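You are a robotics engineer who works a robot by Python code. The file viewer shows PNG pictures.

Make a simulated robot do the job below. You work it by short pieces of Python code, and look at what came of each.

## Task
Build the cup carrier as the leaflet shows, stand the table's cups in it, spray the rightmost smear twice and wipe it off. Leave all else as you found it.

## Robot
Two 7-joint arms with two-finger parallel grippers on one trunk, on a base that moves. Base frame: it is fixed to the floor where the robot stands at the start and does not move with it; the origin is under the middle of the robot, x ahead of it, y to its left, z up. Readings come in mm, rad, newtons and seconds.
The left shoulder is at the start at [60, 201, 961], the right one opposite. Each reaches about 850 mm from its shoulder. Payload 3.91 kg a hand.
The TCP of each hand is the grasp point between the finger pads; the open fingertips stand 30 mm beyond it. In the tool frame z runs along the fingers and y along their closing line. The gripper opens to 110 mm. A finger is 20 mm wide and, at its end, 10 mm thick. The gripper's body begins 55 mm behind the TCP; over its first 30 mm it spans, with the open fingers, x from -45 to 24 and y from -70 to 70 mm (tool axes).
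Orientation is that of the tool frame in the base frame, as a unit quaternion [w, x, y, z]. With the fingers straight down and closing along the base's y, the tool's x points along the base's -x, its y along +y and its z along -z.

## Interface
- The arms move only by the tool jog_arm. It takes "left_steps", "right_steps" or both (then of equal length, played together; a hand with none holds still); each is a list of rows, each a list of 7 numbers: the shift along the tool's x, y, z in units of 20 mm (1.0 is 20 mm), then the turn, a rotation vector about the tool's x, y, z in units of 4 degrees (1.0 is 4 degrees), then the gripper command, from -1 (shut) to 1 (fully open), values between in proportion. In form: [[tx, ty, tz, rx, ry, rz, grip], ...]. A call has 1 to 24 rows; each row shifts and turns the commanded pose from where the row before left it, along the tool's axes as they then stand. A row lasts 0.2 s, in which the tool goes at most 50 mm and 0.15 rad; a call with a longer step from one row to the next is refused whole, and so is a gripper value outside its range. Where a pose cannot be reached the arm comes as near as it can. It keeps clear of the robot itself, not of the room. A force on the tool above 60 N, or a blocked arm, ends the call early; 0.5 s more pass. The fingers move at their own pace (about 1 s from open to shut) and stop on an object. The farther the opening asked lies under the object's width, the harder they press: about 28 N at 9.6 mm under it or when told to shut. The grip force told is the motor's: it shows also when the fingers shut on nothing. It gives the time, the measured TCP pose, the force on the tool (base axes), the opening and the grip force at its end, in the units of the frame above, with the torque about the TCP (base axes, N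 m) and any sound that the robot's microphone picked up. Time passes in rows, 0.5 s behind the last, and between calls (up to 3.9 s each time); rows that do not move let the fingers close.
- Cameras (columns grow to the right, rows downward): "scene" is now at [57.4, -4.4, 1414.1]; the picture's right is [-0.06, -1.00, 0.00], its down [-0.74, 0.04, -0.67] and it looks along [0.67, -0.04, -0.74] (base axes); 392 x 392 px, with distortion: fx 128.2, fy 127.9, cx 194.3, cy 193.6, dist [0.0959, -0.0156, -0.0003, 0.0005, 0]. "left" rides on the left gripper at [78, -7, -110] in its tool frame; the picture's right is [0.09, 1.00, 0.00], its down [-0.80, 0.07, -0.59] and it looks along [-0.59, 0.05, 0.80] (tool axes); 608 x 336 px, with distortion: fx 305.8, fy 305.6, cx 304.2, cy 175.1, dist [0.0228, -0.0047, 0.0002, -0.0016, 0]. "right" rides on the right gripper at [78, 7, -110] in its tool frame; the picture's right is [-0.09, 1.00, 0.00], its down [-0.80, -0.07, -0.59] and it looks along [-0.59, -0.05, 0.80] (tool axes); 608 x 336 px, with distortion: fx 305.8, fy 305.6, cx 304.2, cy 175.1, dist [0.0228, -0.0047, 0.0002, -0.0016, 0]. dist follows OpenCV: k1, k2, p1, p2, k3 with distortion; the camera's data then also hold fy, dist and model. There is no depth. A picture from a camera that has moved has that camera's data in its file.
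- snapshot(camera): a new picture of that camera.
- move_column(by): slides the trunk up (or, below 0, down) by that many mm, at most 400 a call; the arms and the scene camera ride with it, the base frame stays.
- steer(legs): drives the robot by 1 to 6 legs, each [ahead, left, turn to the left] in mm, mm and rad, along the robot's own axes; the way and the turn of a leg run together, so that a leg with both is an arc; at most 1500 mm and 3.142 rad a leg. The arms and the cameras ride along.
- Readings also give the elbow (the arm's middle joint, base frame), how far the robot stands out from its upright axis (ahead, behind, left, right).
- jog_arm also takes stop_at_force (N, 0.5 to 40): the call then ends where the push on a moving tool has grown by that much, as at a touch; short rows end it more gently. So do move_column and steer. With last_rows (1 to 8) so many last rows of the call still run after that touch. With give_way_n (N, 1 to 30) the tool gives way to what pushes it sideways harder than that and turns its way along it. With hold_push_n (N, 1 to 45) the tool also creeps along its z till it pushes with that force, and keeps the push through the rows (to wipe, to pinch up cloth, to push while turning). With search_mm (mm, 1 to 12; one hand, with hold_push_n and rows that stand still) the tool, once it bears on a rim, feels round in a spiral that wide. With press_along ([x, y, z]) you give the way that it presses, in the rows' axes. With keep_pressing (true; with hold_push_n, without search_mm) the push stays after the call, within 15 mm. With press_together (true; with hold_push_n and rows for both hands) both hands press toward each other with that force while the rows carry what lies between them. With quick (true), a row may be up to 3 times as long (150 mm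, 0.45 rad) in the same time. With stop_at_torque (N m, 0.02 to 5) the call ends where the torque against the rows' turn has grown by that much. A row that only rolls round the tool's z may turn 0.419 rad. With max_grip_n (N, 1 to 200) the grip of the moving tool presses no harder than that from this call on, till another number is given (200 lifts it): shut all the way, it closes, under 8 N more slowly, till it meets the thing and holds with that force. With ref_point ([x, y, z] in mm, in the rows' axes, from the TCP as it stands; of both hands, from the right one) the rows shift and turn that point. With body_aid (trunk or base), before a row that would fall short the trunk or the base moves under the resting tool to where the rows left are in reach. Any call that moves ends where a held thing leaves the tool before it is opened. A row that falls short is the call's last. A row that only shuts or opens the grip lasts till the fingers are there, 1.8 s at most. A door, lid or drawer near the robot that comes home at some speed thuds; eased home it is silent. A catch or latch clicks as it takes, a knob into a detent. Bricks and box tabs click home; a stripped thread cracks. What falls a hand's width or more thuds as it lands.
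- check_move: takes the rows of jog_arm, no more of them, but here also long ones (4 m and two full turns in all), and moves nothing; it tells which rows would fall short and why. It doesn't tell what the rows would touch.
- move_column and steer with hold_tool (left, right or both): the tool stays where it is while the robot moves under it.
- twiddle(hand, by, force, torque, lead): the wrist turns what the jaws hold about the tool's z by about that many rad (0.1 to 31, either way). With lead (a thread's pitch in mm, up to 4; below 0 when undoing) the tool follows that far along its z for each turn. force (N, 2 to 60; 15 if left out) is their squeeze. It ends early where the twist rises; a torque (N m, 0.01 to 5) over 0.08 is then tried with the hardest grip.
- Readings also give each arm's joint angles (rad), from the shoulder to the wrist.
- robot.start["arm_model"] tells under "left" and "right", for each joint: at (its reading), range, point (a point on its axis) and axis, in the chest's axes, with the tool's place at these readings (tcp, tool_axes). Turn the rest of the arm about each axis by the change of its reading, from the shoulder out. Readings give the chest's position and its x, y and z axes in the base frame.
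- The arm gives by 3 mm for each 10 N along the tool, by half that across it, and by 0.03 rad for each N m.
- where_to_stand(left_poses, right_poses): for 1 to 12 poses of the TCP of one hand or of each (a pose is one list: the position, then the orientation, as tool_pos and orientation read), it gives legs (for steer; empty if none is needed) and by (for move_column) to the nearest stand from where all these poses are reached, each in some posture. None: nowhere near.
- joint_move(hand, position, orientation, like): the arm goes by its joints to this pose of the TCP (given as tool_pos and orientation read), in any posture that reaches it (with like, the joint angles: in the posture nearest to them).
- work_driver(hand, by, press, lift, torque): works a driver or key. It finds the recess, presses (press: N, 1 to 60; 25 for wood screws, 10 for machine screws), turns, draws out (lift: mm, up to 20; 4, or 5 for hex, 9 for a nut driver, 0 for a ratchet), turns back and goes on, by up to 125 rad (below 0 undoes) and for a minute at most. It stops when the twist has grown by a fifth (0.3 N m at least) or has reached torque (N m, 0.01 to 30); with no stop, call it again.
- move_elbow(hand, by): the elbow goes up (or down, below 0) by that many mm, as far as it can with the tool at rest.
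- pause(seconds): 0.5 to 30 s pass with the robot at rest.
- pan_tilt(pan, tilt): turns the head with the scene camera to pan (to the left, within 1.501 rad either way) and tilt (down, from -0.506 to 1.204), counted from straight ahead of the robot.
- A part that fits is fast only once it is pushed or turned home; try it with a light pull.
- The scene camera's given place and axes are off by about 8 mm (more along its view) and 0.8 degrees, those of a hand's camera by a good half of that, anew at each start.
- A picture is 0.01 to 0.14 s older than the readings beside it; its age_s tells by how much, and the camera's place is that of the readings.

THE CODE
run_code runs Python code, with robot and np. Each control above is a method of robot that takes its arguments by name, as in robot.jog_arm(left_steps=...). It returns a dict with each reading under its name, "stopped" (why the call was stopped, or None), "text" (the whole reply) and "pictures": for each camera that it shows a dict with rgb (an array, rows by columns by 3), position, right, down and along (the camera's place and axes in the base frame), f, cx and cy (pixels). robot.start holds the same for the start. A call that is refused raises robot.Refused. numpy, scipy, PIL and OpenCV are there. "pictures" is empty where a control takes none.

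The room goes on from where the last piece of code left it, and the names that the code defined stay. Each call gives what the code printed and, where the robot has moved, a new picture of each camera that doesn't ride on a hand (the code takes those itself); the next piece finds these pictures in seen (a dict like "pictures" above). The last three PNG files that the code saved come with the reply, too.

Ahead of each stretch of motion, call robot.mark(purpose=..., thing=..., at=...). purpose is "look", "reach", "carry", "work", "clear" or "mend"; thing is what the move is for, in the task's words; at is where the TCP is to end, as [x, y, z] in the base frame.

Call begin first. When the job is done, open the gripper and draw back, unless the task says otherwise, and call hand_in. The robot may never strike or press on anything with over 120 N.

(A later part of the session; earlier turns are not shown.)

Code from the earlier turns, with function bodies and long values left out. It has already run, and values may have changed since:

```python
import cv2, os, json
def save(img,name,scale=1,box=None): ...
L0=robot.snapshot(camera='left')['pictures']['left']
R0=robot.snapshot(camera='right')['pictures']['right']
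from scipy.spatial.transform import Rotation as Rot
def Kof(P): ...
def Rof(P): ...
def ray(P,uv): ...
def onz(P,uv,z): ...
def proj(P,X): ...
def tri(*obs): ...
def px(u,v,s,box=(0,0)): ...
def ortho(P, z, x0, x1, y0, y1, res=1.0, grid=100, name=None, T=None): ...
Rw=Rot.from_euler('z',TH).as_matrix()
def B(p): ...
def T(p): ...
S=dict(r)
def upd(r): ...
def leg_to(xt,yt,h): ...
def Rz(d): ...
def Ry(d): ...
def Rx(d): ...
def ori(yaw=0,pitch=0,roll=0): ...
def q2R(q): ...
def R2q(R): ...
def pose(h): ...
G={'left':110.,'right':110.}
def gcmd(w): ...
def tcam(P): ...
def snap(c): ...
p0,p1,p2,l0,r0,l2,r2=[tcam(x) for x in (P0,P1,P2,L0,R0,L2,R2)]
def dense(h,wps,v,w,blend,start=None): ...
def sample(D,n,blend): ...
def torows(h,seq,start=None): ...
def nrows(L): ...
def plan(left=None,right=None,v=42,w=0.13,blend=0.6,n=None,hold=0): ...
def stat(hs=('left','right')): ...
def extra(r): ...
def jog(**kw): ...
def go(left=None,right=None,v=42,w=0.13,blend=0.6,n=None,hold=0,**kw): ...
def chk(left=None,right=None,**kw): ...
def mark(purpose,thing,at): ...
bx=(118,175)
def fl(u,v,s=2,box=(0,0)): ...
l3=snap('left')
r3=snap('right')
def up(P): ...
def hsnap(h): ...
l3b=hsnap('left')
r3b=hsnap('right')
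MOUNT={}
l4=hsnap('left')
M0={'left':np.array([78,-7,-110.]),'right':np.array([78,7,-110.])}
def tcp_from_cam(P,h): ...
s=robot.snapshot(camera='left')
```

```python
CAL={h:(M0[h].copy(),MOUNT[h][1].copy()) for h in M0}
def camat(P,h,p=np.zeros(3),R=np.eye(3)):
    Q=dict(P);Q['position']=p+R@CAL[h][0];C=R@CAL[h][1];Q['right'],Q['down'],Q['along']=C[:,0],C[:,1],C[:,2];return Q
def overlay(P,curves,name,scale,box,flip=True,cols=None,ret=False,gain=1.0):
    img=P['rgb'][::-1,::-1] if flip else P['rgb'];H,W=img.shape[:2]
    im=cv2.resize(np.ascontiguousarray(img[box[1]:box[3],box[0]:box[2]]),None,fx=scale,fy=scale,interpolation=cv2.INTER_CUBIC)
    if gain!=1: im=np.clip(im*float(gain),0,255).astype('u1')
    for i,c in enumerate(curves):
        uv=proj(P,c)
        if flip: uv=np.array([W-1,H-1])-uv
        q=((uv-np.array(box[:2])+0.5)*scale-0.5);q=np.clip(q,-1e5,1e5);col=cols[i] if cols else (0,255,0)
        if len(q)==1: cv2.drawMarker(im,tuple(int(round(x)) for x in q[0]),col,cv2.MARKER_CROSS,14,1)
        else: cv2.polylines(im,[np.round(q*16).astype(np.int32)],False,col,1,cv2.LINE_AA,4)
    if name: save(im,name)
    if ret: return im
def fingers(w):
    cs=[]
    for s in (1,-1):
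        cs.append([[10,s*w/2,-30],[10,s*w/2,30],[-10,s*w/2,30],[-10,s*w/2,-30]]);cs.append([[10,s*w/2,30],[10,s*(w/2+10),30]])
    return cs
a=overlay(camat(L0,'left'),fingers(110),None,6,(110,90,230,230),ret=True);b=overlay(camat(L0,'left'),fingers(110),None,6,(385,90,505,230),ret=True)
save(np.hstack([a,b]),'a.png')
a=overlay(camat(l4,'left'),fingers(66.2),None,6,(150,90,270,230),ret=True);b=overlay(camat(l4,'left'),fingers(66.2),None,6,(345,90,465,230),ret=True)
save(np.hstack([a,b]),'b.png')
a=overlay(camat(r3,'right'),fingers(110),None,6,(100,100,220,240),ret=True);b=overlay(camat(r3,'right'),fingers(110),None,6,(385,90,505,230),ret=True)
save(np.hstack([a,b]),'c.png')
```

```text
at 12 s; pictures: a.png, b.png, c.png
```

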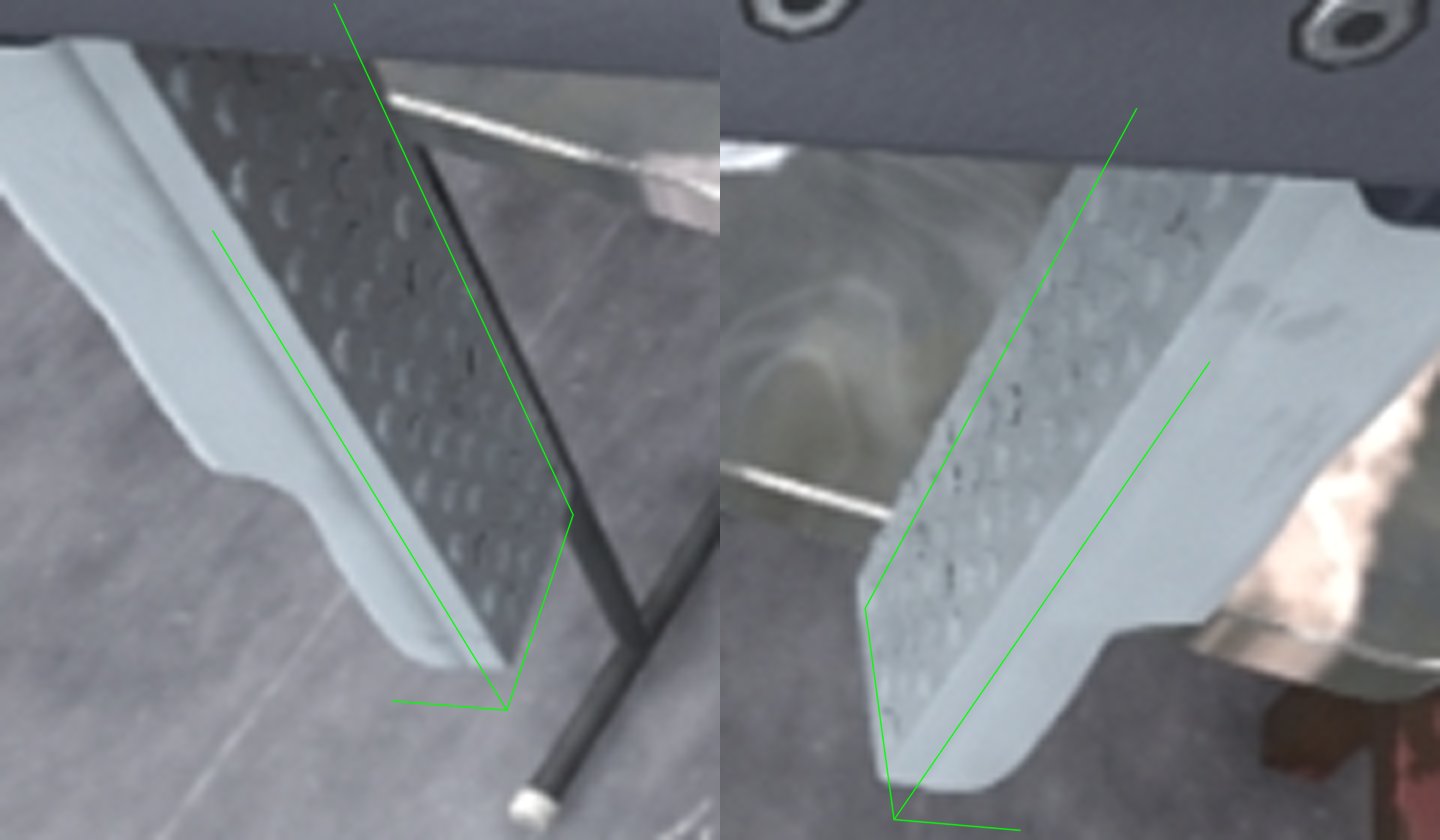

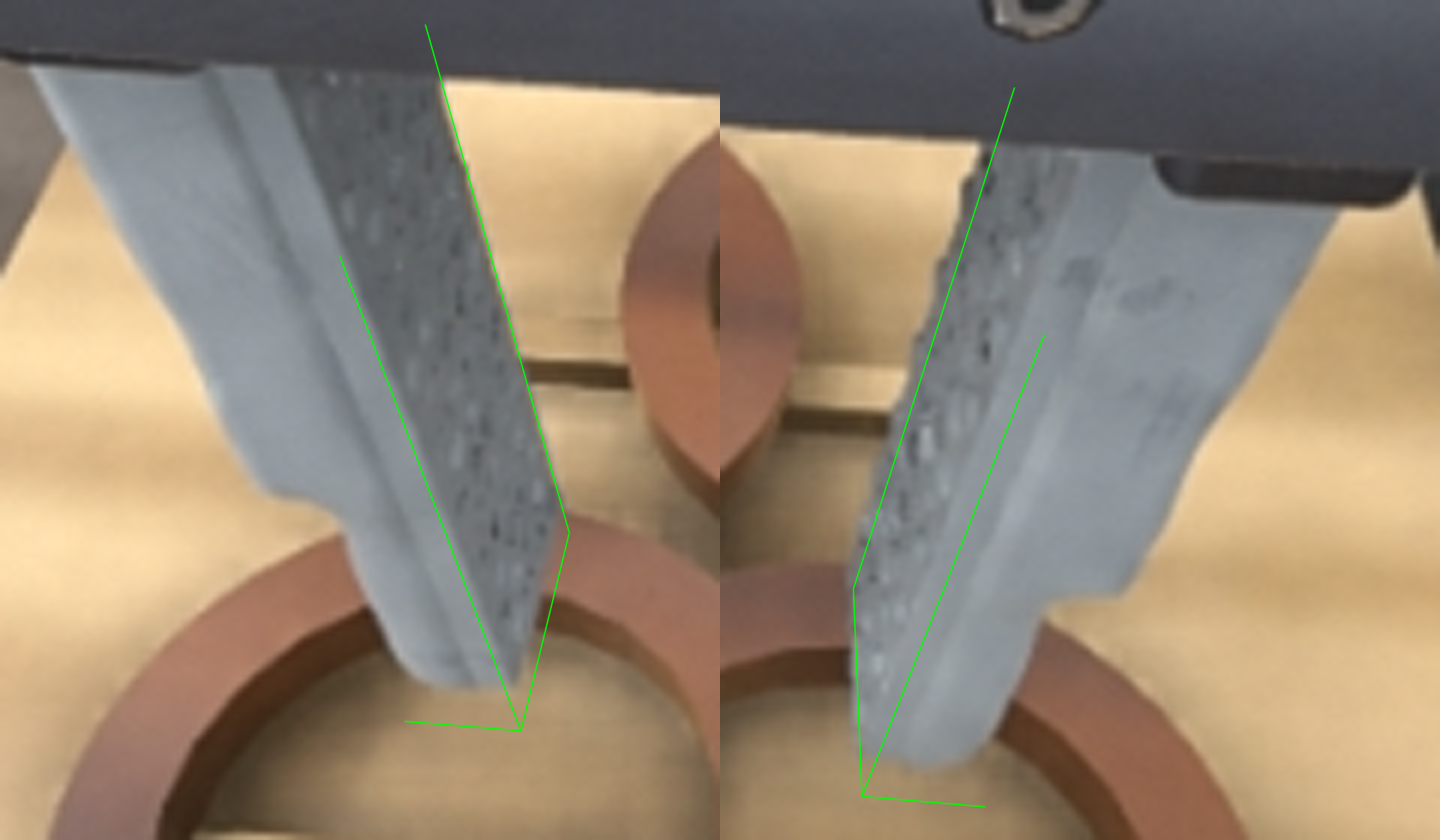

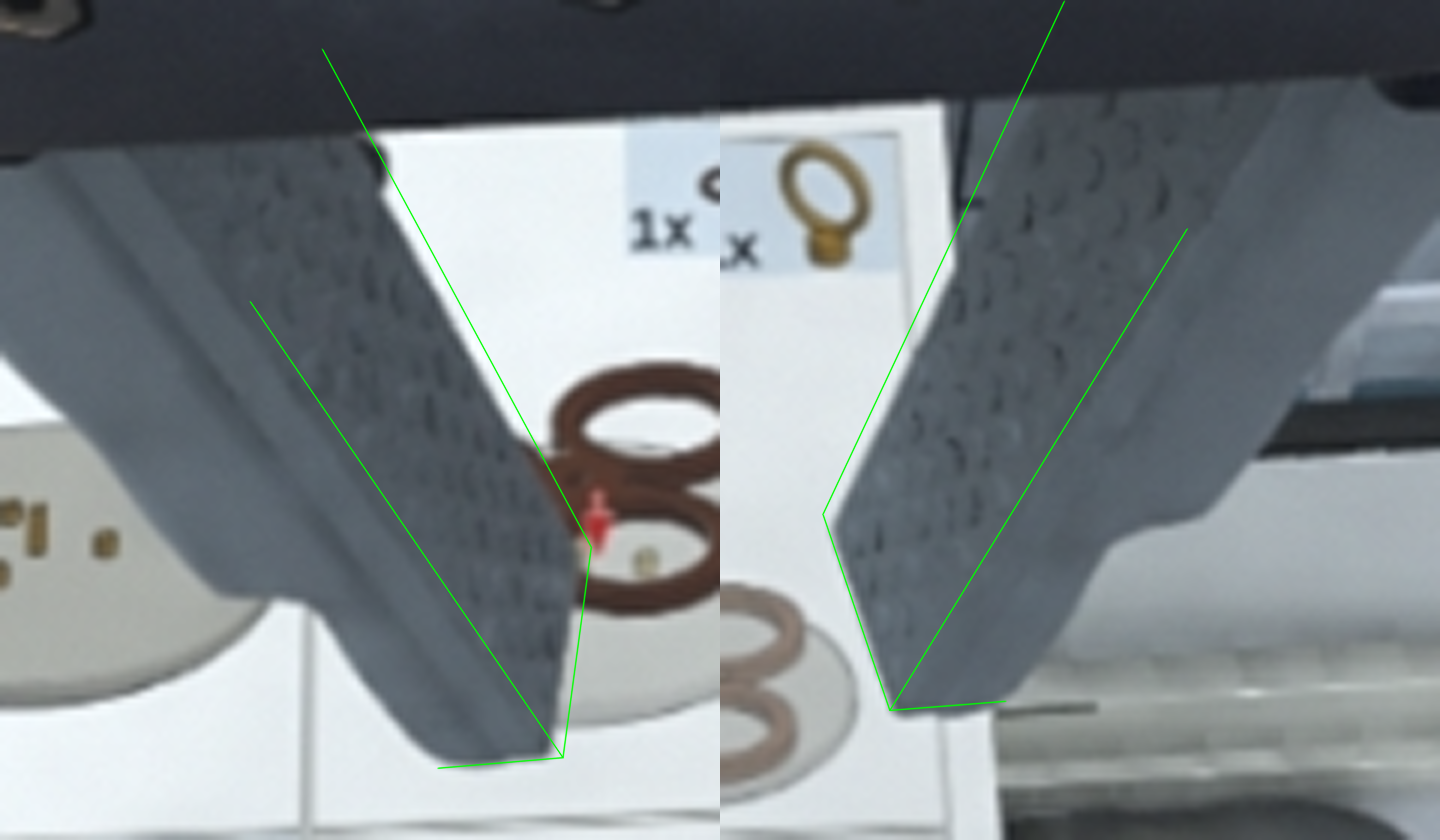

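```python
from scipy.optimize import least_squares
from scipy.ndimage import map_coordinates, gaussian_filter, gaussian_filter1d
def edges(P,curve,k=4,minc=2.0,img=None):
    uv=proj(P,curve);t=np.gradient(uv,axis=0);t/=np.linalg.norm(t,axis=1)[:,None]+1e-9;nrm=np.stack([-t[:,1],t[:,0]],1)
    im=gaussian_filter(P['rgb'].astype(float),(0.6,0.6,0)) if img is None else img
    ss=np.arange(-k,k+.01,0.25);H,W=im.shape[:2];pr=0
    for o in (-1,0,1):
        q=uv[:,None,:]+nrm[:,None,:]*ss[None,:,None]+o*t[:,None,:]
        pr=pr+np.stack([map_coordinates(im[...,c],[q[...,1],q[...,0]],order=1,mode='nearest') for c in range(im.shape[2])],-1)/3
    g=np.linalg.norm(gaussian_filter1d(pr,2,axis=1,order=1,mode='nearest'),axis=2)*4
    j=g.argmax(1);m=g.max(1)
    ok=(m>minc)&(j>1)&(j<len(ss)-2)&(uv[:,0]>3)&(uv[:,0]<W-4)&(uv[:,1]>3)&(uv[:,1]<H-4)
    return uv+nrm*ss[j][:,None],nrm,ok
def seg(a,b,n=20): return np.linspace(np.array(a,float),np.array(b,float),n)
def circ(c,r,a0=0,a1=360,n=72,R=np.eye(3)):
    a=np.radians(np.linspace(a0,a1,n));return np.array(c,float)+np.stack([r*np.cos(a),r*np.sin(a),0*a],1)@R.T
def blob(P,uv,rad=9):
    im=P['rgb'].astype(float).mean(2);u,v=uv
    for _ in range(5):
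        U,V=np.meshgrid(np.arange(int(u)-8,int(u)+9),np.arange(int(v)-8,int(v)+9));m=((U-u)/1.25)**2+(V-v)**2<4.6**2
        x=im[V,U];w=np.clip((x[m].max()+x[m].min())/2-x,0,None)*m;u,v=(w*U).sum()/w.sum(),(w*V).sum()/w.sum()
    return u,v
scr={'left':[blob(L0,px(*a,2)) for a in [(233,484),(418,493),(839,519),(1003,530)]],'right':[blob(R0,px(*a,2)) for a in [(200,519),(376,508),(818,484),(1009,474)]]}
print(scr)
cor=[('left',110,[(10,1,fl(513,668,6,(110,90))),(-10,1,fl(575,480,6,(110,90))),(10,-1,fl(880-720,781,6,(385,90))),(-10,-1,fl(857-720,578,6,(385,90)))]),
     ('left',66.2,[(10,1,fl(518,690,6,(150,90))),(-10,1,fl(561,505,6,(150,90)))]),
     ('right',110,[(10,1,fl(549,758,6,(100,100))),(10,-1,fl(893-720,716,6,(385,90))),(-10,-1,fl(833-720,528,6,(385,90)))])]
fimgs=[('left',110,L0),('left',110,l2),('left',110,l3),('left',66.2,l4),('right',110,r3),('right',110,R0),('right',110,r2)]
def setcal(x):
    for i,h in enumerate(('left','right')): CAL[h]=(M0[h]+x[6*i:6*i+3],Rot.from_rotvec(np.radians(x[6*i+3:6*i+6])).as_matrix()@MOUNT[h][1])
def fcurves(w,x):
    y=w/2+x[16];hw=10+x[17]
    return [c for s in (1,-1) for c in (seg([-hw,s*y,-12],[-hw,s*y,27]),seg([-8,s*y,30],[8,s*y,30],10),seg([hw,s*y,-30],[hw,s*y,27]))]
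def cres(x,E):
    setcal(x);res=[x[0:3]/3,x[3:6]/0.35,x[6:9]/3,x[9:12]/0.35,[(x[12]-24)/3,x[16]/0.5,x[17]/0.3]]
    for h in scr: res.append((proj(camat(L0,h),[[x[12],y,x[13]] for y in (-x[15],-x[14],x[14],x[15])])-np.array(scr[h])).ravel()/0.3)
    for h,w,cs in cor:
        for a,s,uv in cs: res.append((proj(camat(L0,h),[a*(1+x[17]/10),s*(w/2+x[16]),30])[0]-uv)/0.7)
    if E:
        for (h,w,P),Es in zip(fimgs,E):
            for c,(m,n,ok) in zip(fcurves(w,x),Es): res.append((((proj(camat(P,h),c)-m)*n).sum(1))[ok]/1.5)
    return np.concatenate(res)
x=np.zeros(18);x[12:16]=[24,-65,22,40]
x=least_squares(cres,x,args=(None,)).x;print(x)
for it in range(3):
    setcal(x);E=[[edges(camat(P,h),c,2.5,10) for c in fcurves(w,x)] for h,w,P in fimgs]
    o=least_squares(cres,x,args=(E,),loss='soft_l1');x=o.x
print(x,np.sqrt(np.diag(np.linalg.inv(o.jac.T@o.jac))),np.std(o.fun));XC=x.copy();EC=E;setcal(x)
```

```text
{'left': [(np.float64(115.74338260570643), np.float64(240.6949123410107)), (np.float64(208.72647257955316), np.float64(245.8736176935229)), (np.float64(419.143753135976), np.float64(258.49611138986455)), (np.float64(502.02748106428436), np.float64(263.87055738978444))], 'right': [(np.float64(99.48913457872665), np.float64(258.4536789935189)), (np.float64(187.48924731182797), np.float64(253.1715949820789)), (np.float64(408.27656519241816), np.float64(240.7541642734061)), (np.float64(504.51795580110496), np.float64(236.09714548802947))]}
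[  2.468  -1.276  -0.85   -0.059   0.416  -0.236  -0.222  -0.814   1.19    0.062  -0.303  -0.39   24.132 -63.562  24.747  45.121   0.311  -0.275]
[  2.835  -1.712  -3.095  -0.136   0.696  -0.329   0.187  -0.574  -0.849   0.086  -0.159  -0.354  23.137 -64.179  25.458  46.411   0.951  -0.06 ] [0.469 0.31  0.646 0.075 0.17  0.094 0.465 0.23  0.619 0.061 0.174 0.076 0.892 0.841 0.407 0.732 0.21  0.073] 0.3862513938592531
at 12 s; pictures: none, as the robot has not moved
```

```python
def recal(P,h,p=None,R=None):
    pc,Rc=tcp_from_cam(P,h)
    Q=camat(P,h,pc if p is None else np.array(p,float),Rc if R is None else R);return Q
# dead-reckoned poses, averaged with the readings
d1=np.array([545,1075,975.])-T([796.0,1155.6,983.4]);d2=np.array([698,1062,865.])-l3b['tp']
m=[(tcp_from_cam(l2,'left')[0]+T([796.0,1155.6,983.4]))/2,(tcp_from_cam(l3,'left')[0]+l3b['tp'])/2,(tcp_from_cam(l4,'left')[0]+l4['tp'])/2]
c0=np.mean([m[0],m[1]-d1,m[2]-d1-d2],0);dr=[c0,c0+d1,c0+d1+d2];est=[(a+b)/2 for a,b in zip(m,dr)];print(np.array(m),np.array(dr))
c2,c3,c4=[recal(P,'left',p) for P,p in zip((l2,l3,l4),est)]
def gmask(P,h,w):
    Q=camat(P,h);m=np.zeros((336,608),'u1')
    for s in (1,-1):
        pts=[[x,s*(w/2+y),z] for x in (-11.5,11.5) for y,z in ((-1,31.5),(11,31.5),(18,5),(-1,-55),(22,-55))]
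        cv2.fillConvexPoly(m,cv2.convexHull(proj(Q,pts).astype(np.int32)),1)
    pts=[[x,y,z] for x in (0,25) for y in (-62,62) for z in (-54,-85)]
    cv2.fillConvexPoly(m,cv2.convexHull(proj(Q,pts).astype(np.int32)),1)
    return cv2.dilate(m,np.ones((5,5),'u1'))
def vis(m,uv):
    u=np.clip(uv[:,0].round().astype(int),0,607);v=np.clip(uv[:,1].round().astype(int),0,335);return m[v,u]==0
def holder(x):
    cs=[]
    for k in range(3):
        a=np.radians(x[3]+120*k);c=np.array(x[:3])+x[4]*np.array([np.cos(a),np.sin(a),0]);cs+=[circ(c,x[5]),circ(c,x[6])]
    cs.append(circ(np.array(x[:3])-[0,0,0.3],x[7],n=30));return cs
def fit(model,x0,views,ks=(4,3,2,2),free=None,minc=2.0,prior=None,quiet=False):
    x=np.array(x0,float);free=list(range(len(x))) if free is None else list(free)
    for k in ks:
        E=[]
        for P,m in views:
            Es=[]
            for c in model(x) if model.__code__.co_argcount==1 else model(x,P):
                a,n,ok=edges(P,c,k,minc)
                if m is not None: ok&=vis(m,a)
                Es.append((a,n,ok))
            E.append(Es)
        def f(y):
            z=x.copy();z[free]=y
            r=[(((proj(P,c)-a)*n).sum(1))[ok] for (P,m),Es in zip(views,E) for c,(a,n,ok) in zip(model(z) if model.__code__.co_argcount==1 else model(z,P),Es)]
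            if prior is not None: r.append(np.array(prior(z),float))
            return np.concatenate(r)
        o=least_squares(f,x[free],loss='cauchy',f_scale=0.5);x[free]=o.x
    if not quiet: print('fit',x.round(2),'mad',np.median(np.abs(o.fun)).round(2),len(o.fun))
    return x
X,e=tri((c3,fl(828,277,6,(185,95))),(c4,fl(749,492,2.5)));print(X,e)
m110=gmask(l3,'left',110);m66=gmask(l4,'left',66)
xh=fit(holder,[*X,8.3,55,42.5,30.5,4.5],[(c3,m110),(c4,m66)])
xh2=fit(holder,xh,[(c2,m110),(c3,m110),(c4,m66)])
overlay(c4,holder(xh),'a.png',4,(140,95,460,336));overlay(c3,holder(xh),'b.png',6,(230,95,420,215));overlay(c2,holder(xh),'c.png',6,(470,95,608,215))
```

```text
[[ 484.968 1316.184  984.397]
 [ 547.192 1075.776  976.428]
 [ 694.887 1058.671  864.521]] [[ 486.047 1315.889  984.349]
 [ 545.693 1074.28   975.949]
 [ 695.307 1060.463  865.049]]
[ 720.842 1067.564  781.753] [0.7, 0.7]
fit [ 721.79 1068.46  780.92    8.51   57.52   44.12   32.      4.43] mad 0.26 709
fit [ 720.95 1068.24  782.44    8.5    57.1    43.8    31.74    4.38] mad 0.28 774
at 12 s; pictures: a.png, b.png, c.png
```

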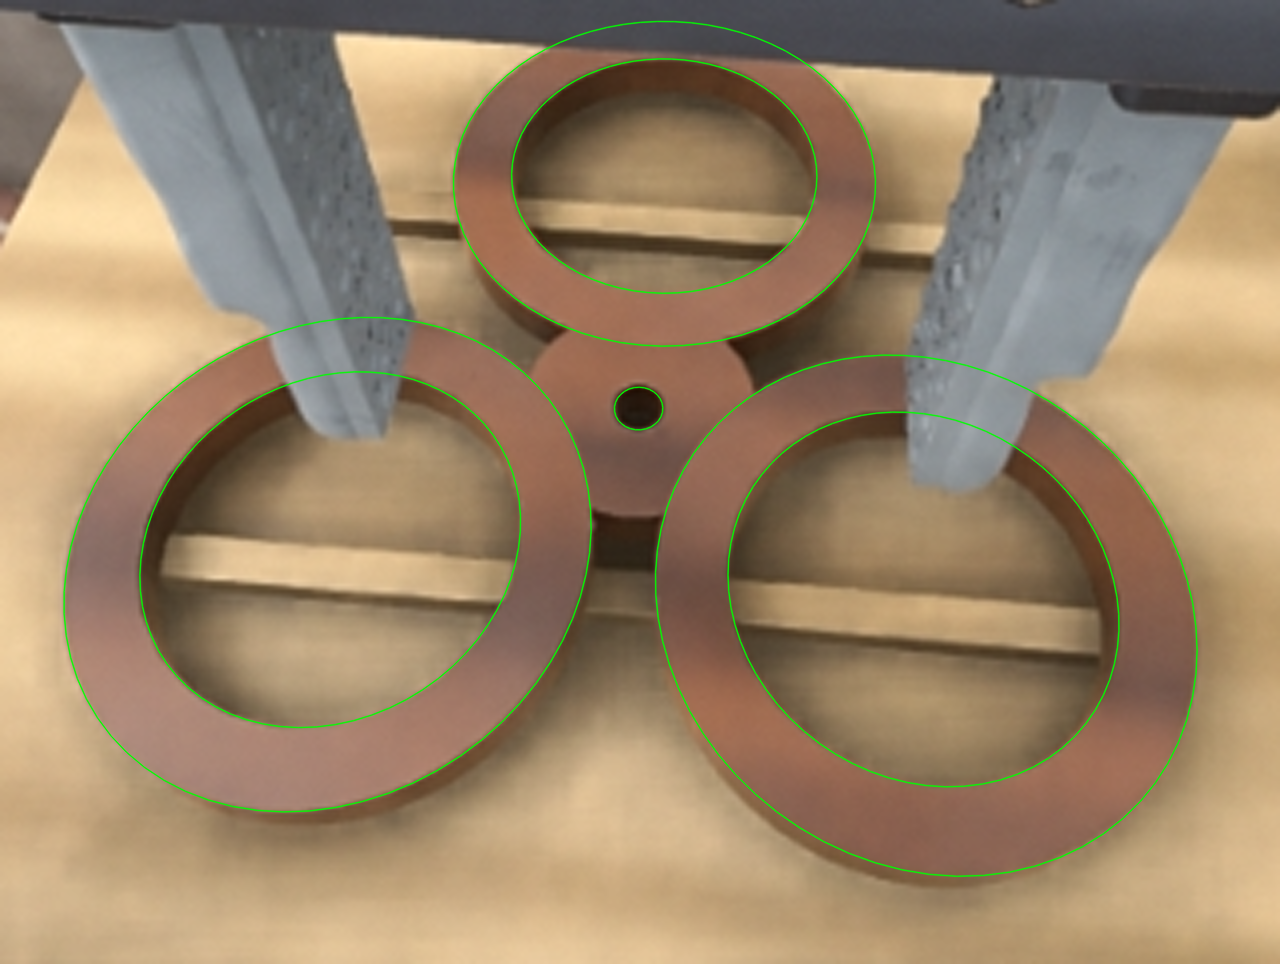

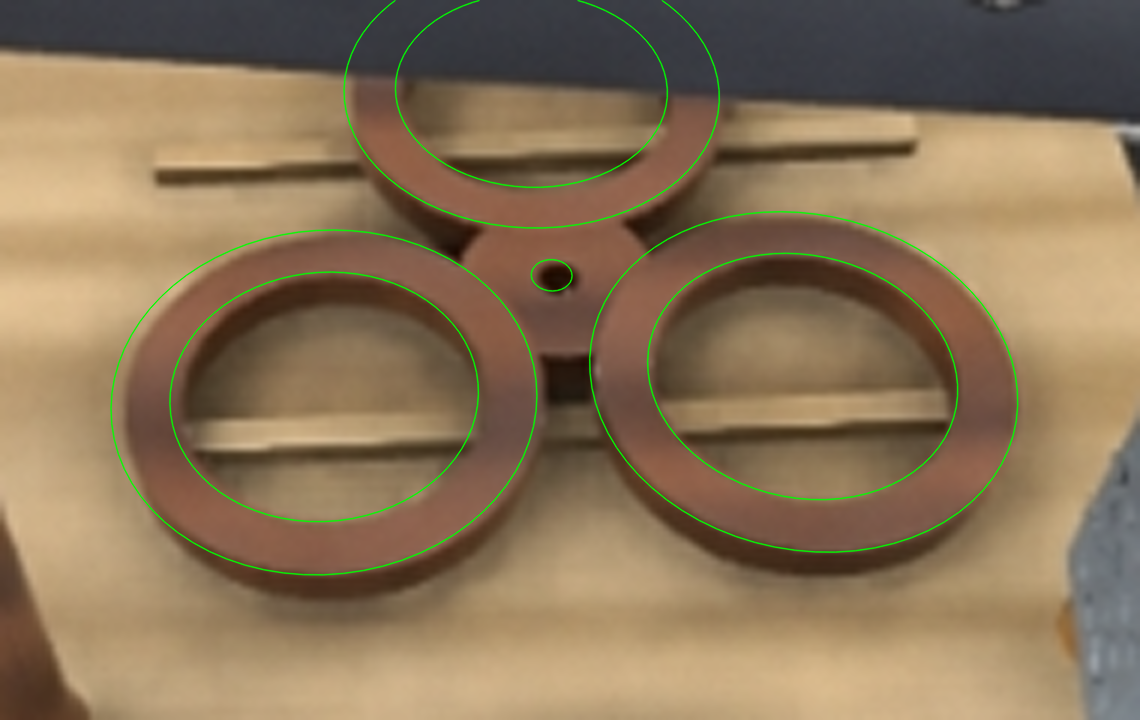

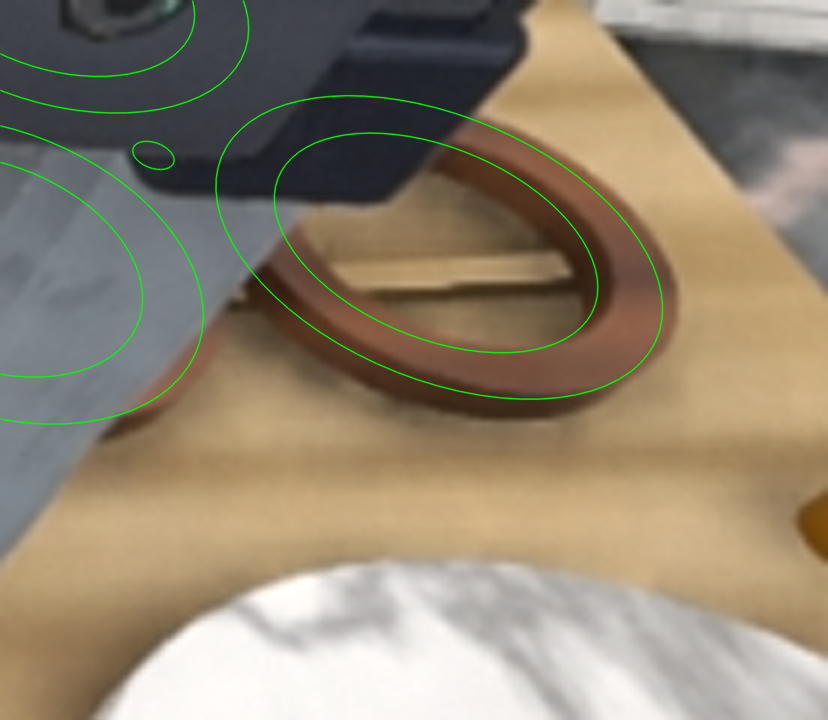

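```python
def meanR(*Rs): return Rot.from_matrix(Rs).mean().as_matrix()
VP=[(l2,est[0],meanR(tcp_from_cam(l2,'left')[1],Rw.T@q2R([-0.001,0.13,0.992,0.0])),m110),(l3,est[1],meanR(tcp_from_cam(l3,'left')[1],l3b['tR']),m110),(l4,est[2],meanR(tcp_from_cam(l4,'left')[1],l4['tR']),m66)]
# edge points per view from single-view fits
def plate(x): return [circ(x[:3],x[3],n=150)]
EH=[];EP=[]
for (P,p,R,m) in VP:
    c=camat(P,'left',p,R)
    xi=fit(holder,xh2,[(c,m)],free=[0,1,2,3] if P is not l2 else [0,1],ks=(3,2,2,1.5))
    Es=[]
    for cu in holder(xi):
        a,n,ok=edges(c,cu,1.5,2);Es.append((a,n,ok&vis(m,a)))
    EH.append(Es)
    if P is not l4:
        pts=np.array([onz(c,uv,778) for uv in ([fl(243,950,6,(440,90)),fl(310,710,6,(440,90)),fl(580,590,6,(440,90)),fl(1000,682,6,(440,90)),fl(345,1290,6,(440,90))] if P is l2 else [fl(580,830,2.5),fl(640,642,2.5),fl(830,544,2.5),fl(1050,640,2.5),fl(1143,830,2.5)])])
        A=np.c_[2*pts[:,:2],np.ones(len(pts))];s=np.linalg.lstsq(A,(pts[:,:2]**2).sum(1),rcond=None)[0]
        xp=fit(plate,[s[0],s[1],778,np.sqrt(s[2]+s[0]**2+s[1]**2)],[(c,m)],free=[0,1,3],ks=(2,1.5))
        a,n,ok=edges(c,plate(xp)[0],1.5,5);EP.append((a,n,ok&vis(m,a)))
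    else: EP.append(None)
def cams(y): return [camat(P,'left',p+y[6*i:6*i+3],Rot.from_rotvec(np.radians(y[6*i+3:6*i+6])).as_matrix()@R) for i,(P,p,R,m) in enumerate(VP)]
def jres(v):
    r=[cres(v[:18],EC)*0.6];y=v[18:36];r.append(y/np.tile([.7,.7,.7,.1,.1,.1],3))
    for c,Es,ep in zip(cams(y),EH,EP):
        for cu,(a,n,ok) in zip(holder(v[36:44]),Es): r.append((((proj(c,cu)-a)*n).sum(1))[ok]/1.0)
        if ep: r.append((((proj(c,plate(v[44:48])[0])-ep[0])*ep[1]).sum(1))[ep[2]]/1.0)
    return np.concatenate(r)
o=least_squares(jres,np.r_[XC,np.zeros(18),xh2,xp],loss='soft_l1');v=o.x;sd=np.sqrt(np.diag(np.linalg.inv(o.jac.T@o.jac)))
print(v[:18],sd[:6]);print(v[18:36].reshape(3,6));print(v[36:44],sd[36:44]);print(v[44:],sd[44:])
XC=v[:18].copy();setcal(XC);c2,c3,c4=cams(v[18:36]);xh=v[36:44].copy();xp=v[44:].copy()
cs=[circ(xh[:3]+[0,0,-t]+xh[4]*np.array([np.cos(np.radians(xh[3]+120*k)),np.sin(np.radians(xh[3]+120*k)),0]),xh[6]) for t in (0,10) for k in range(3)]
overlay(c4,cs,'a.png',4,(140,95,460,336))
save(up(l3),'b.png',14,(300,280,390,336));save(up(l2),'c.png',14,(540,240,608,320))
```

```text
fit [ 721.19 1066.35  782.44    8.5    57.1    43.8    31.74    4.38] mad 0.02 66
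fit [ 516.64 1034.    778.    100.45] mad 0.12 66
fit [ 722.66 1067.05  778.67    8.53   57.1    43.8    31.74    4.38] mad 0.01 353
fit [ 515.19 1036.15  778.    100.71] mad 0.03 80
fit [ 720.92 1068.42  782.59    8.56   57.1    43.8    31.74    4.38] mad 0.01 360
[  3.078  -1.79   -2.828  -0.148   0.562  -0.362   0.39   -0.539  -0.606   0.094  -0.266  -0.344  23.114 -63.92   25.526  46.535   0.929  -0.041] [0.588 0.33  0.945 0.082 0.13  0.11 ]
[[-0.028  0.008  0.137 -0.028 -0.018  0.004]
 [ 0.563  0.295  0.347  0.016 -0.033  0.014]
 [-0.508 -0.306 -0.578 -0.001  0.035 -0.003]]
[ 718.457 1067.597  785.881    8.581   55.948   42.943   31.129    4.271] [1.322 0.659 1.577 0.139 0.303 0.234 0.175 0.131]
[ 516.068 1036.892  781.84    99.432] [0.952 0.704 1.475 0.389]
at 12 s; pictures: a.png, b.png, c.png
```

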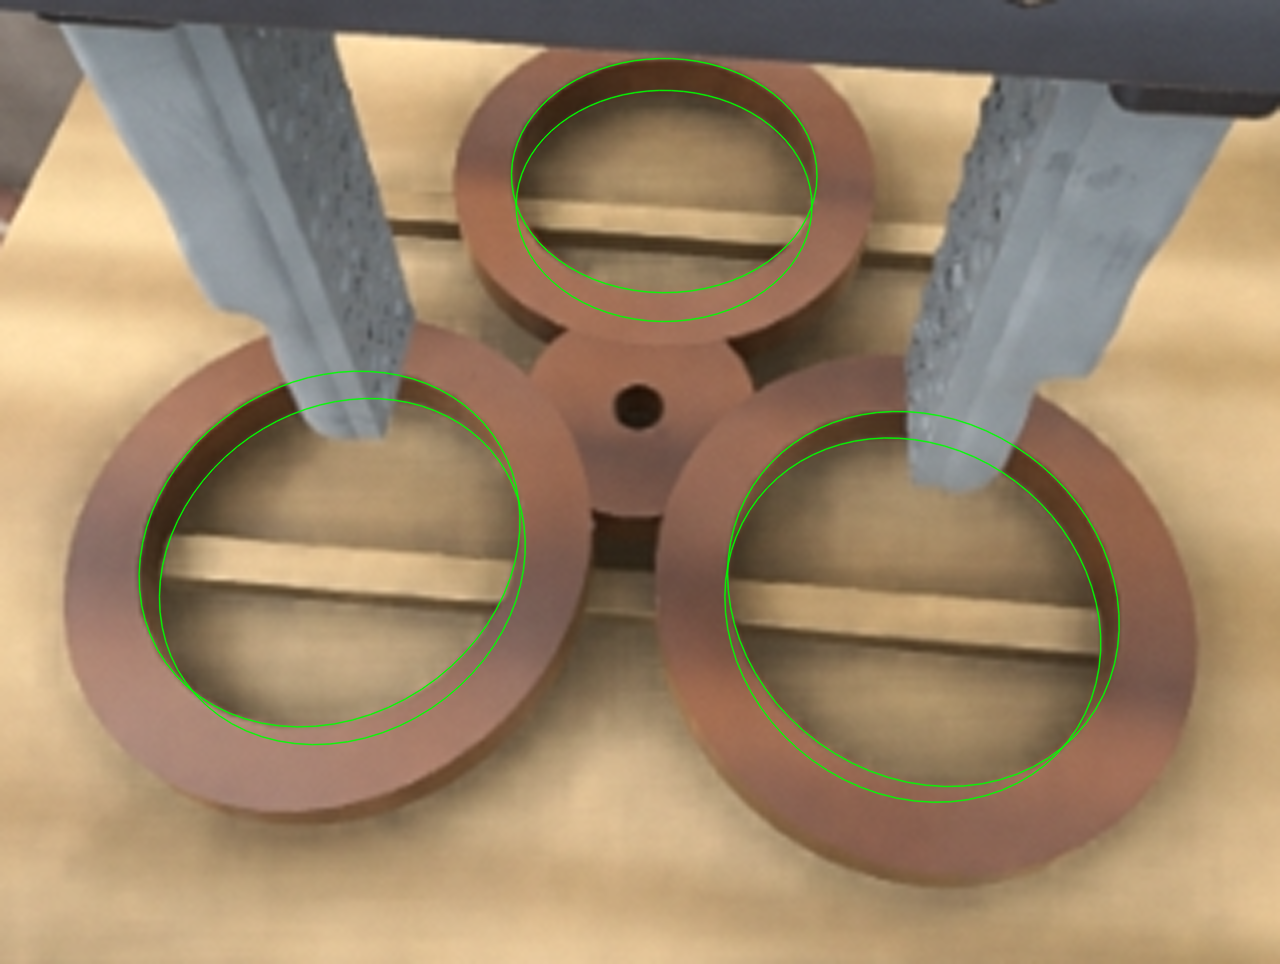

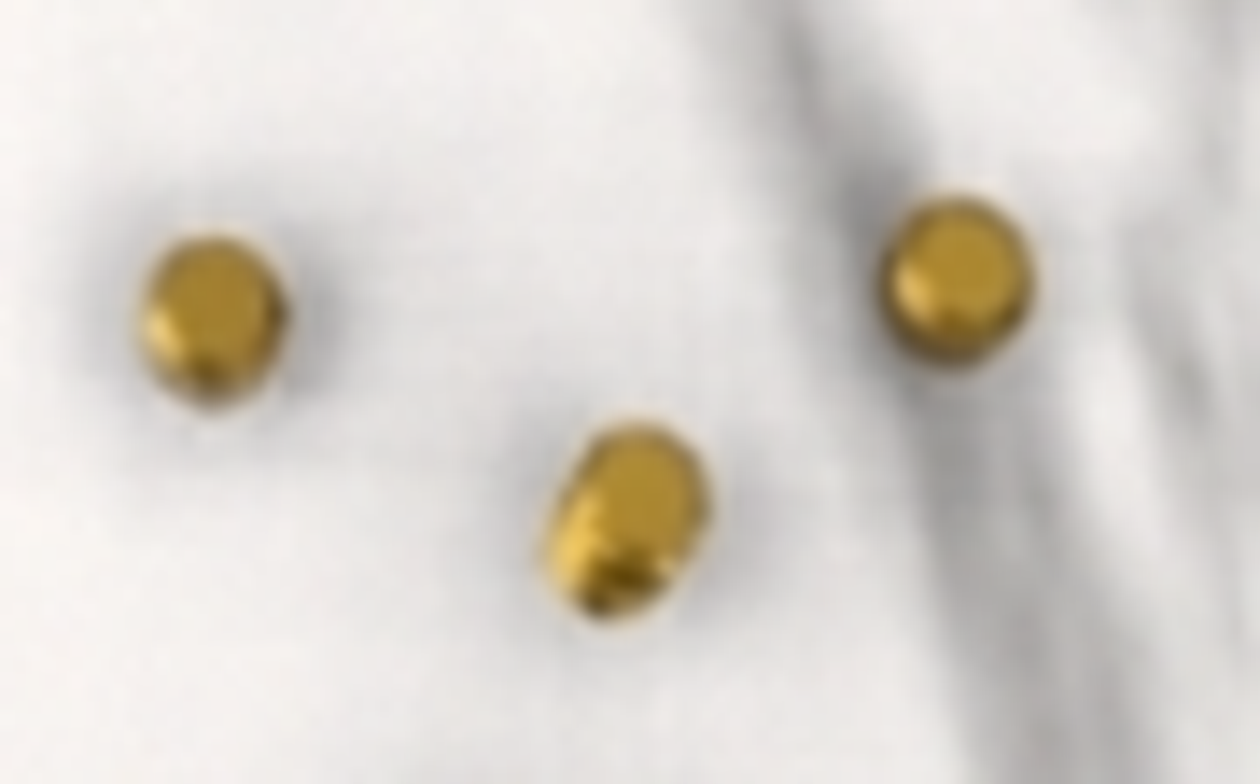

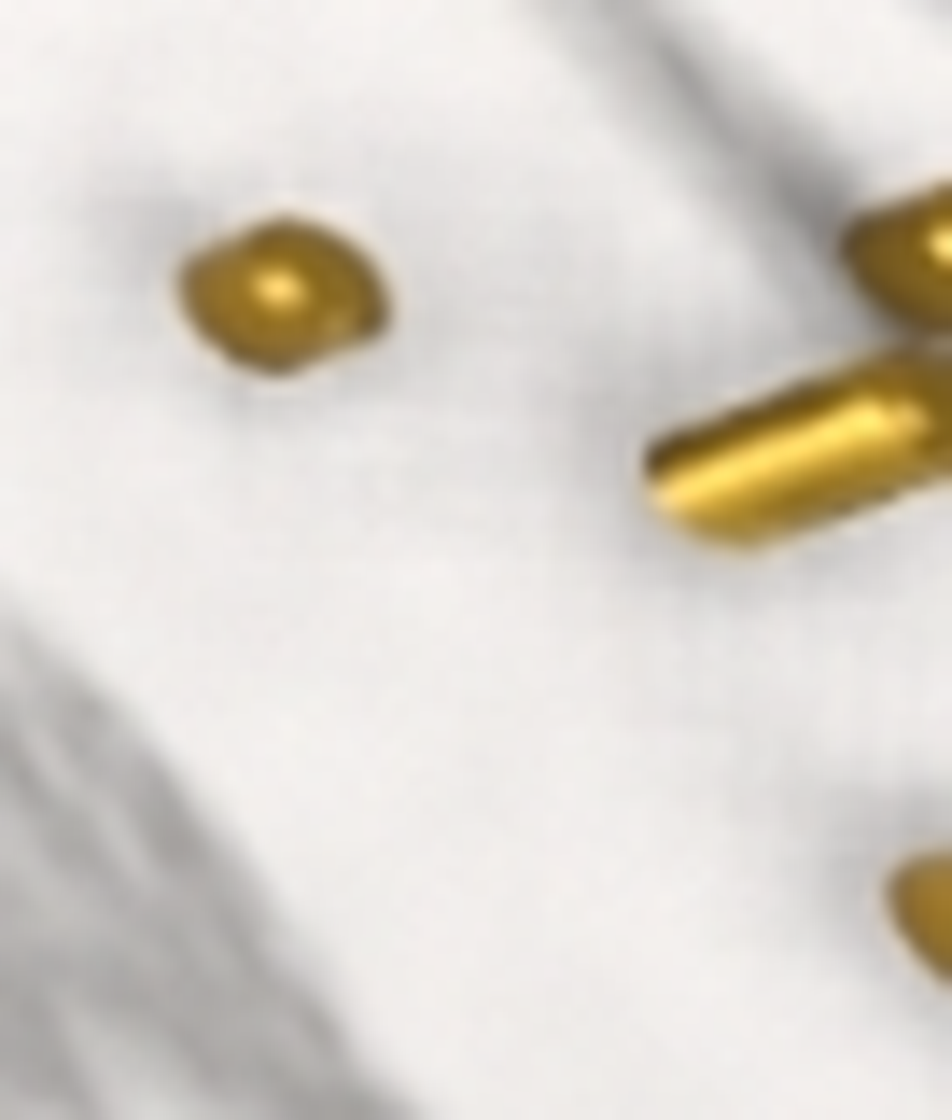

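```python
def mpose(h): return T(S[h+'_tool_pos']), Rw.T@q2R(S[h+'_orientation'])
EST={'left':(est[2]+v[30:33],VP[2][2]),'right':((mpose('right')[0]+tcp_from_cam(r3,'right')[0])/2,mpose('right')[1])}
def pose(h): return EST[h][0].copy(),EST[h][1].copy()
def blendpose(h,p,R,k):
    p0,R0_=EST[h];EST[h]=(p0+k*(p-p0),R0_@Rot.from_rotvec(k*Rot.from_matrix(R0_.T@R).as_rotvec()).as_matrix())
def resync(*hs):
    for h in hs: EST[h]=mpose(h)
def yawof(R): return np.degrees(np.arctan2(-R[0,1],R[1,1]))
def stat(hs=('left','right')):
    for h in hs:
        p,R=mpose(h)
        print(h,'p',p.round(1),'est',EST[h][0].round(1),'z',R[:,2].round(3),'yaw %.1f'%yawof(R),'w',S[h+'_gripper_width'],'gf',S[h+'_grip_force'],'F',T(S[h+'_wrist_force']).round(1),'Tq',T(S[h+'_torque']).round(2),'q',S[h+'_joint angles'])
    print('t',S['time'],'stopped',S['stopped'],'chest',T(S['chest position']).round(1))
def jog(**kw):
    r=upd(robot.jog_arm(**kw));hs=[h for h in ('left','right') if h+'_steps' in kw]
    for h in hs:
        G[h]=(kw[h+'_steps'][-1][6]+1)*55;p,R=pose(h)
        for row in kw[h+'_steps']:
            p=p+R@np.array(row[:3])*20;R=R@Rot.from_rotvec(np.array(row[3:6])*4,degrees=True).as_matrix()
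        EST[h]=(p,R);pm,Rm=mpose(h)
        odd=r['stopped'] or any(k in kw for k in ('hold_push_n','give_way_n','ref_point')) or np.linalg.norm(pm-p)>5 or Rot.from_matrix(R.T@Rm).magnitude()>0.02
        blendpose(h,pm,Rm,1.0 if odd else 0.25)
    extra(r);stat(hs);return r
def hsnap(h,k=0.2):
    P=snap(h);blendpose(h,*tcp_from_cam(P,h),k);Q=camat(P,h,*pose(h));Q['tp'],Q['tR']=pose(h);Q['hand']=h;Q['w']=S[h+'_gripper_width'];Q['raw']=tcp_from_cam(P,h);return Q
def still(w,n=1): return [[0,0,0,0,0,0,gcmd(w)]]*n
def uvec(d): return np.array([np.cos(np.radians(d)),np.sin(np.radians(d)),0.])
g=xh[:3]-xh[4]/2*uvec(xh[3]);g[2]=807.6;print(g)
mark('reach','ring holder',g)
go(left=[(g,ori(xh[3]),58)],v=20)
jog(left_steps=still(0))
l5=hsnap('left')
m38=gmask(l5,'left',S['left_gripper_width'])
x5=fit(holder,xh,[(l5,m38)],free=[0,1,2,3],ks=(8,5,3,2))
overlay(l5,holder(x5),'a.png',3,(80,90,530,336))
```

```text
[ 690.796 1063.423  807.6  ]
  >> left joints allow a turn about the tool's z of: [3.84, -3.491]
left p [ 693.5 1064.4  809. ] est [ 691.5 1063.7  808. ] z [-0.006  0.001 -1.   ] yaw 8.7 w 58.2 gf 0.1 F [ 0.4 -0.5 -0.3] Tq [0. 0. 0.] q [0.009, 0.794, 0.047, 1.401, -0.457, 1.009, 0.445]
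t 13.6 stopped None chest [136.2 860.  960.7]
  >> left_mean force: [-0.02, 0.08, -0.23]
  >> right_mean force: [-0.09, -0.05, 0.05]
  >> left joints allow a turn about the tool's z of: [3.84, -3.491]
left p [ 691.1 1065.1  809.5] est [ 691.4 1064.   808.3] z [-0.004 -0.001 -1.   ] yaw 8.7 w 36.6 gf 27.4 F [ 0.4  0.1 -0.6] Tq [ 0.   -0.01 -0.03] q [0.007, 0.789, 0.045, 1.408, -0.459, 1.005, 0.445]
t 15.1 stopped None chest [136.2 860.  960.7]
fit [ 718.79 1068.32  784.42    8.56   55.95   42.94   31.13    4.27] mad 0.23 239
at 15 s; pictures: scene, a.png
```

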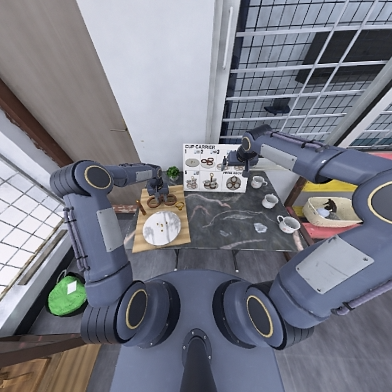

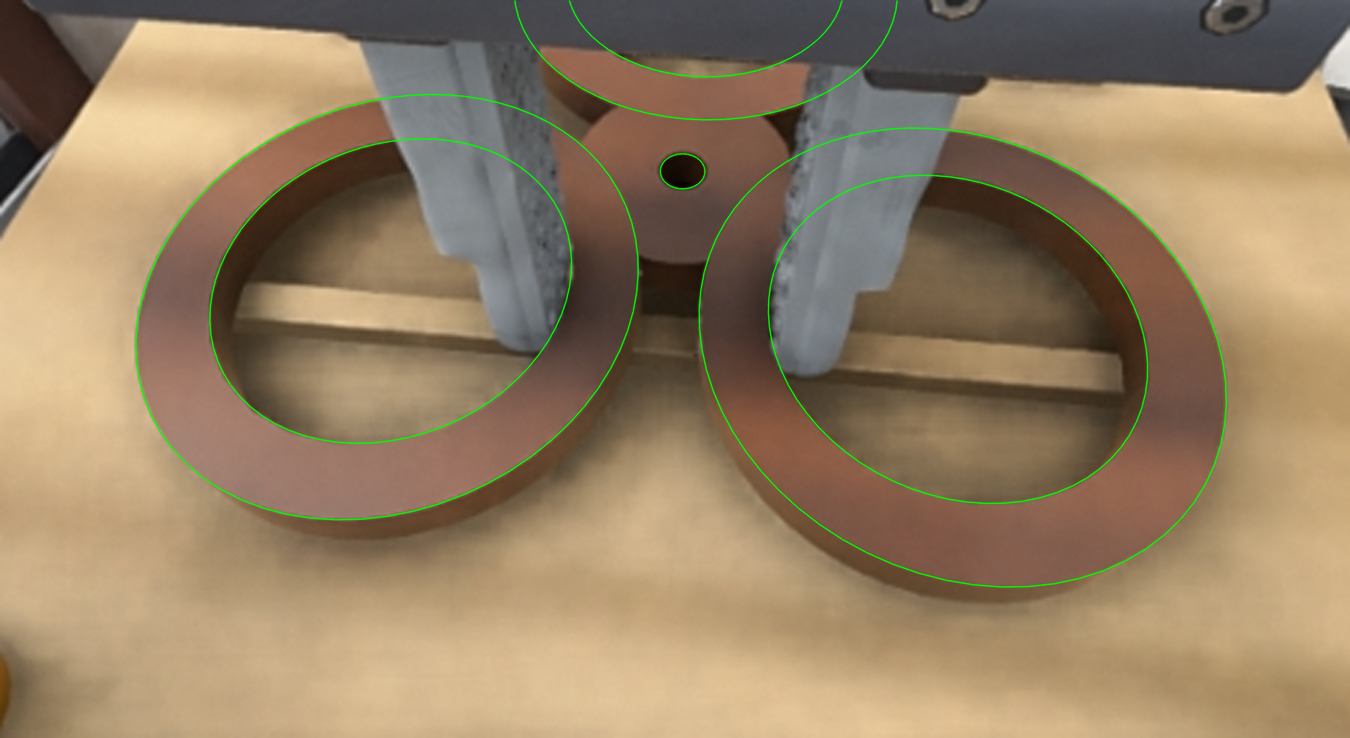

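```python
pl=onz(c3,fl(213,320,14,(300,280)),785.5);pr=onz(c3,fl(957,281,14,(300,280)),785.5);print(pl,pr)
ypl=np.degrees(np.arctan2(-(pl-pr)[0],(pl-pr)[1]));print(ypl,np.linalg.norm((pl-xp[:3])[:2]),np.linalg.norm((pr-xp[:3])[:2]))
print('stud top',onz(c3,fl(640,493,14,(300,280)),803))
off=l5['tR'].T@(x5[:3]-l5['tp']);print('hole in tool',off)
Rt=ori(ypl);t=np.array([xp[0],xp[1],826])-Rt@off;print(t)
mark('carry','ring holder',t-[0,0,34])
p,_=pose('left')
go(left=[(p+[0,-2,40],None,None,25),([660,1040,905],Rt),([550,1034,905],Rt),(t+[0,0,12],Rt),(t,Rt,None,20)],v=36)
l6=hsnap('left')
def holder6(x):
    R=Rz(x[3])@Rot.from_rotvec([x[4],x[5],0],degrees=True).as_matrix()
    return [c@R.T+x[:3] for c in holder(np.r_[0,0,0,0,xh[4:]])]
x6=fit(holder6,[*(l6['tp']+l6['tR']@off),ypl,0,0],[(l6,m38)],ks=(8,5,3,2));print(l6['tR'].T@(x6[:3]-l6['tp']))
overlay(l6,holder6(x6)+plate(xp)+[circ([xp[0],xp[1],z],4) for z in (782,803)]+[circ(xp[:3]-29*uvec(ypl)+[0,0,z],4.7) for z in (0,7)],'a.png',2.5,(0,90,608,336))
```

```text
[ 526.645 1062.869  785.5  ] [ 533.97  1014.614  785.5  ]
8.63199771918795 28.047741677324336 28.579912061595266
stud top [ 516.227 1036.831  803.   ]
hole in tool [-27.874  -0.066  24.307]
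[ 488.5   1032.773  850.307]
  >> left joints allow a turn about the tool's z of: [4.363, -3.84]
left p [ 486.6 1034.3  850.9] est [ 488.  1033.2  850.5] z [-0.     0.002 -1.   ] yaw 8.7 w 36.6 gf 27.6 F [ 0.2 -0.1  0.1] Tq [0.01 0.02 0.02] q [-0.127, 0.29, 0.075, 2.168, -0.506, 0.824, 0.733]
t 17.7 stopped None chest [135.7 860.  960.9]
fit [ 515.48 1037.18  826.43    8.62    0.12   -0.28] mad 0.24 240
[-27.879  -0.092  24.282]
at 18 s; pictures: scene, a.png
```

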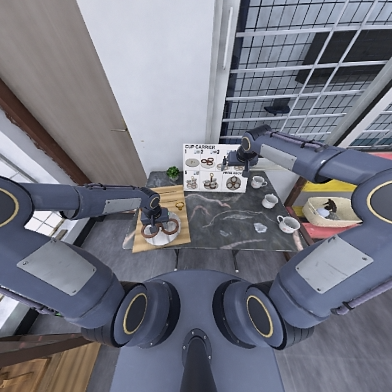

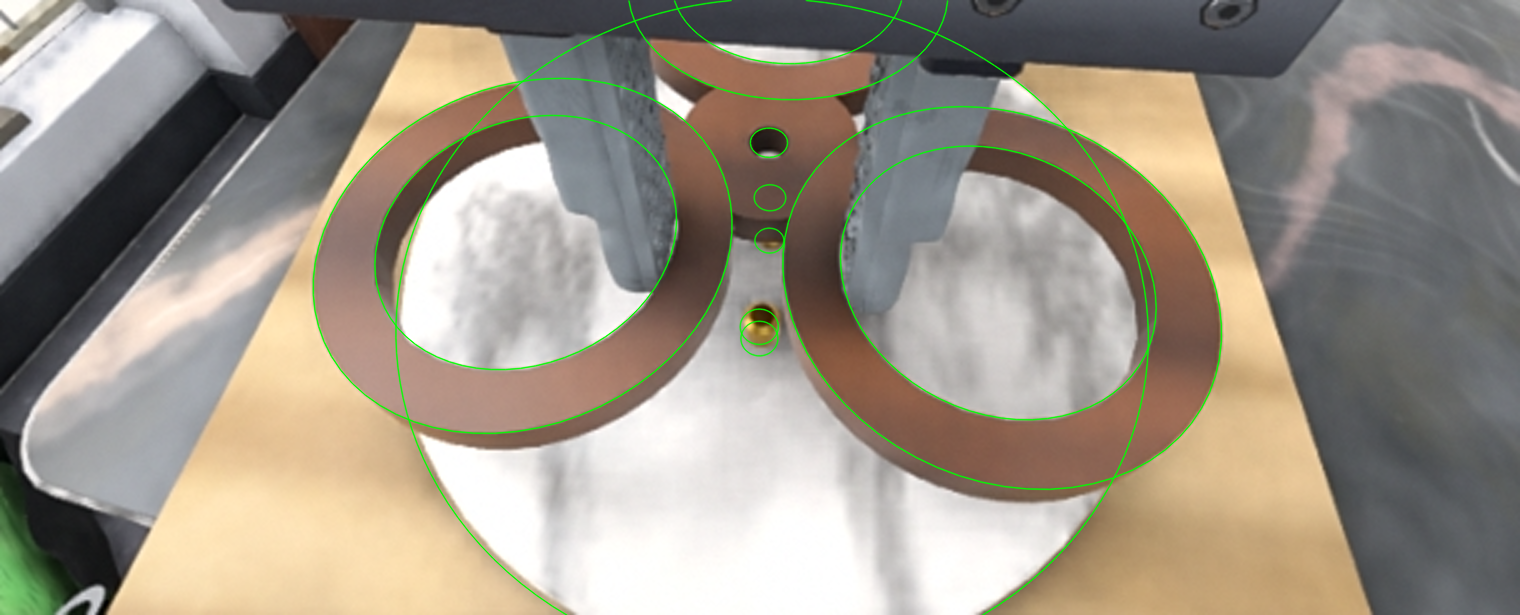

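```python
def plate_arcs(x): return [circ(x[:3],x[3],a,b,n) for a,b,n in ((141,165,20),(208,238,20),(98,122,15),(255,277,15))]
xq=fit(plate_arcs,xp,[(l6,m38)],free=[0,1,2],ks=(4,3,2),minc=8)
overlay(l6,plate_arcs(xq)+[circ([xq[0],xq[1],xq[2]+z],4) for z in (0,21)]+[circ(xq[:3]-28.3*uvec(ypl)+[0,0,z],4.7) for z in (0,7)],'a.png',4,(140,130,480,336))
overlay(l6,[circ([xq[0],xq[1],xq[2]+z],4) for z in (0,)]+[circ(xq[:3]-28.3*uvec(ypl)+[0,0,z],4.7) for z in (0,7)],'b.png',10,(270,130,340,240))
```

```text
fit [ 517.1  1036.69  780.44   99.43] mad 0.11 48
at 18 s; pictures: a.png, b.png
```

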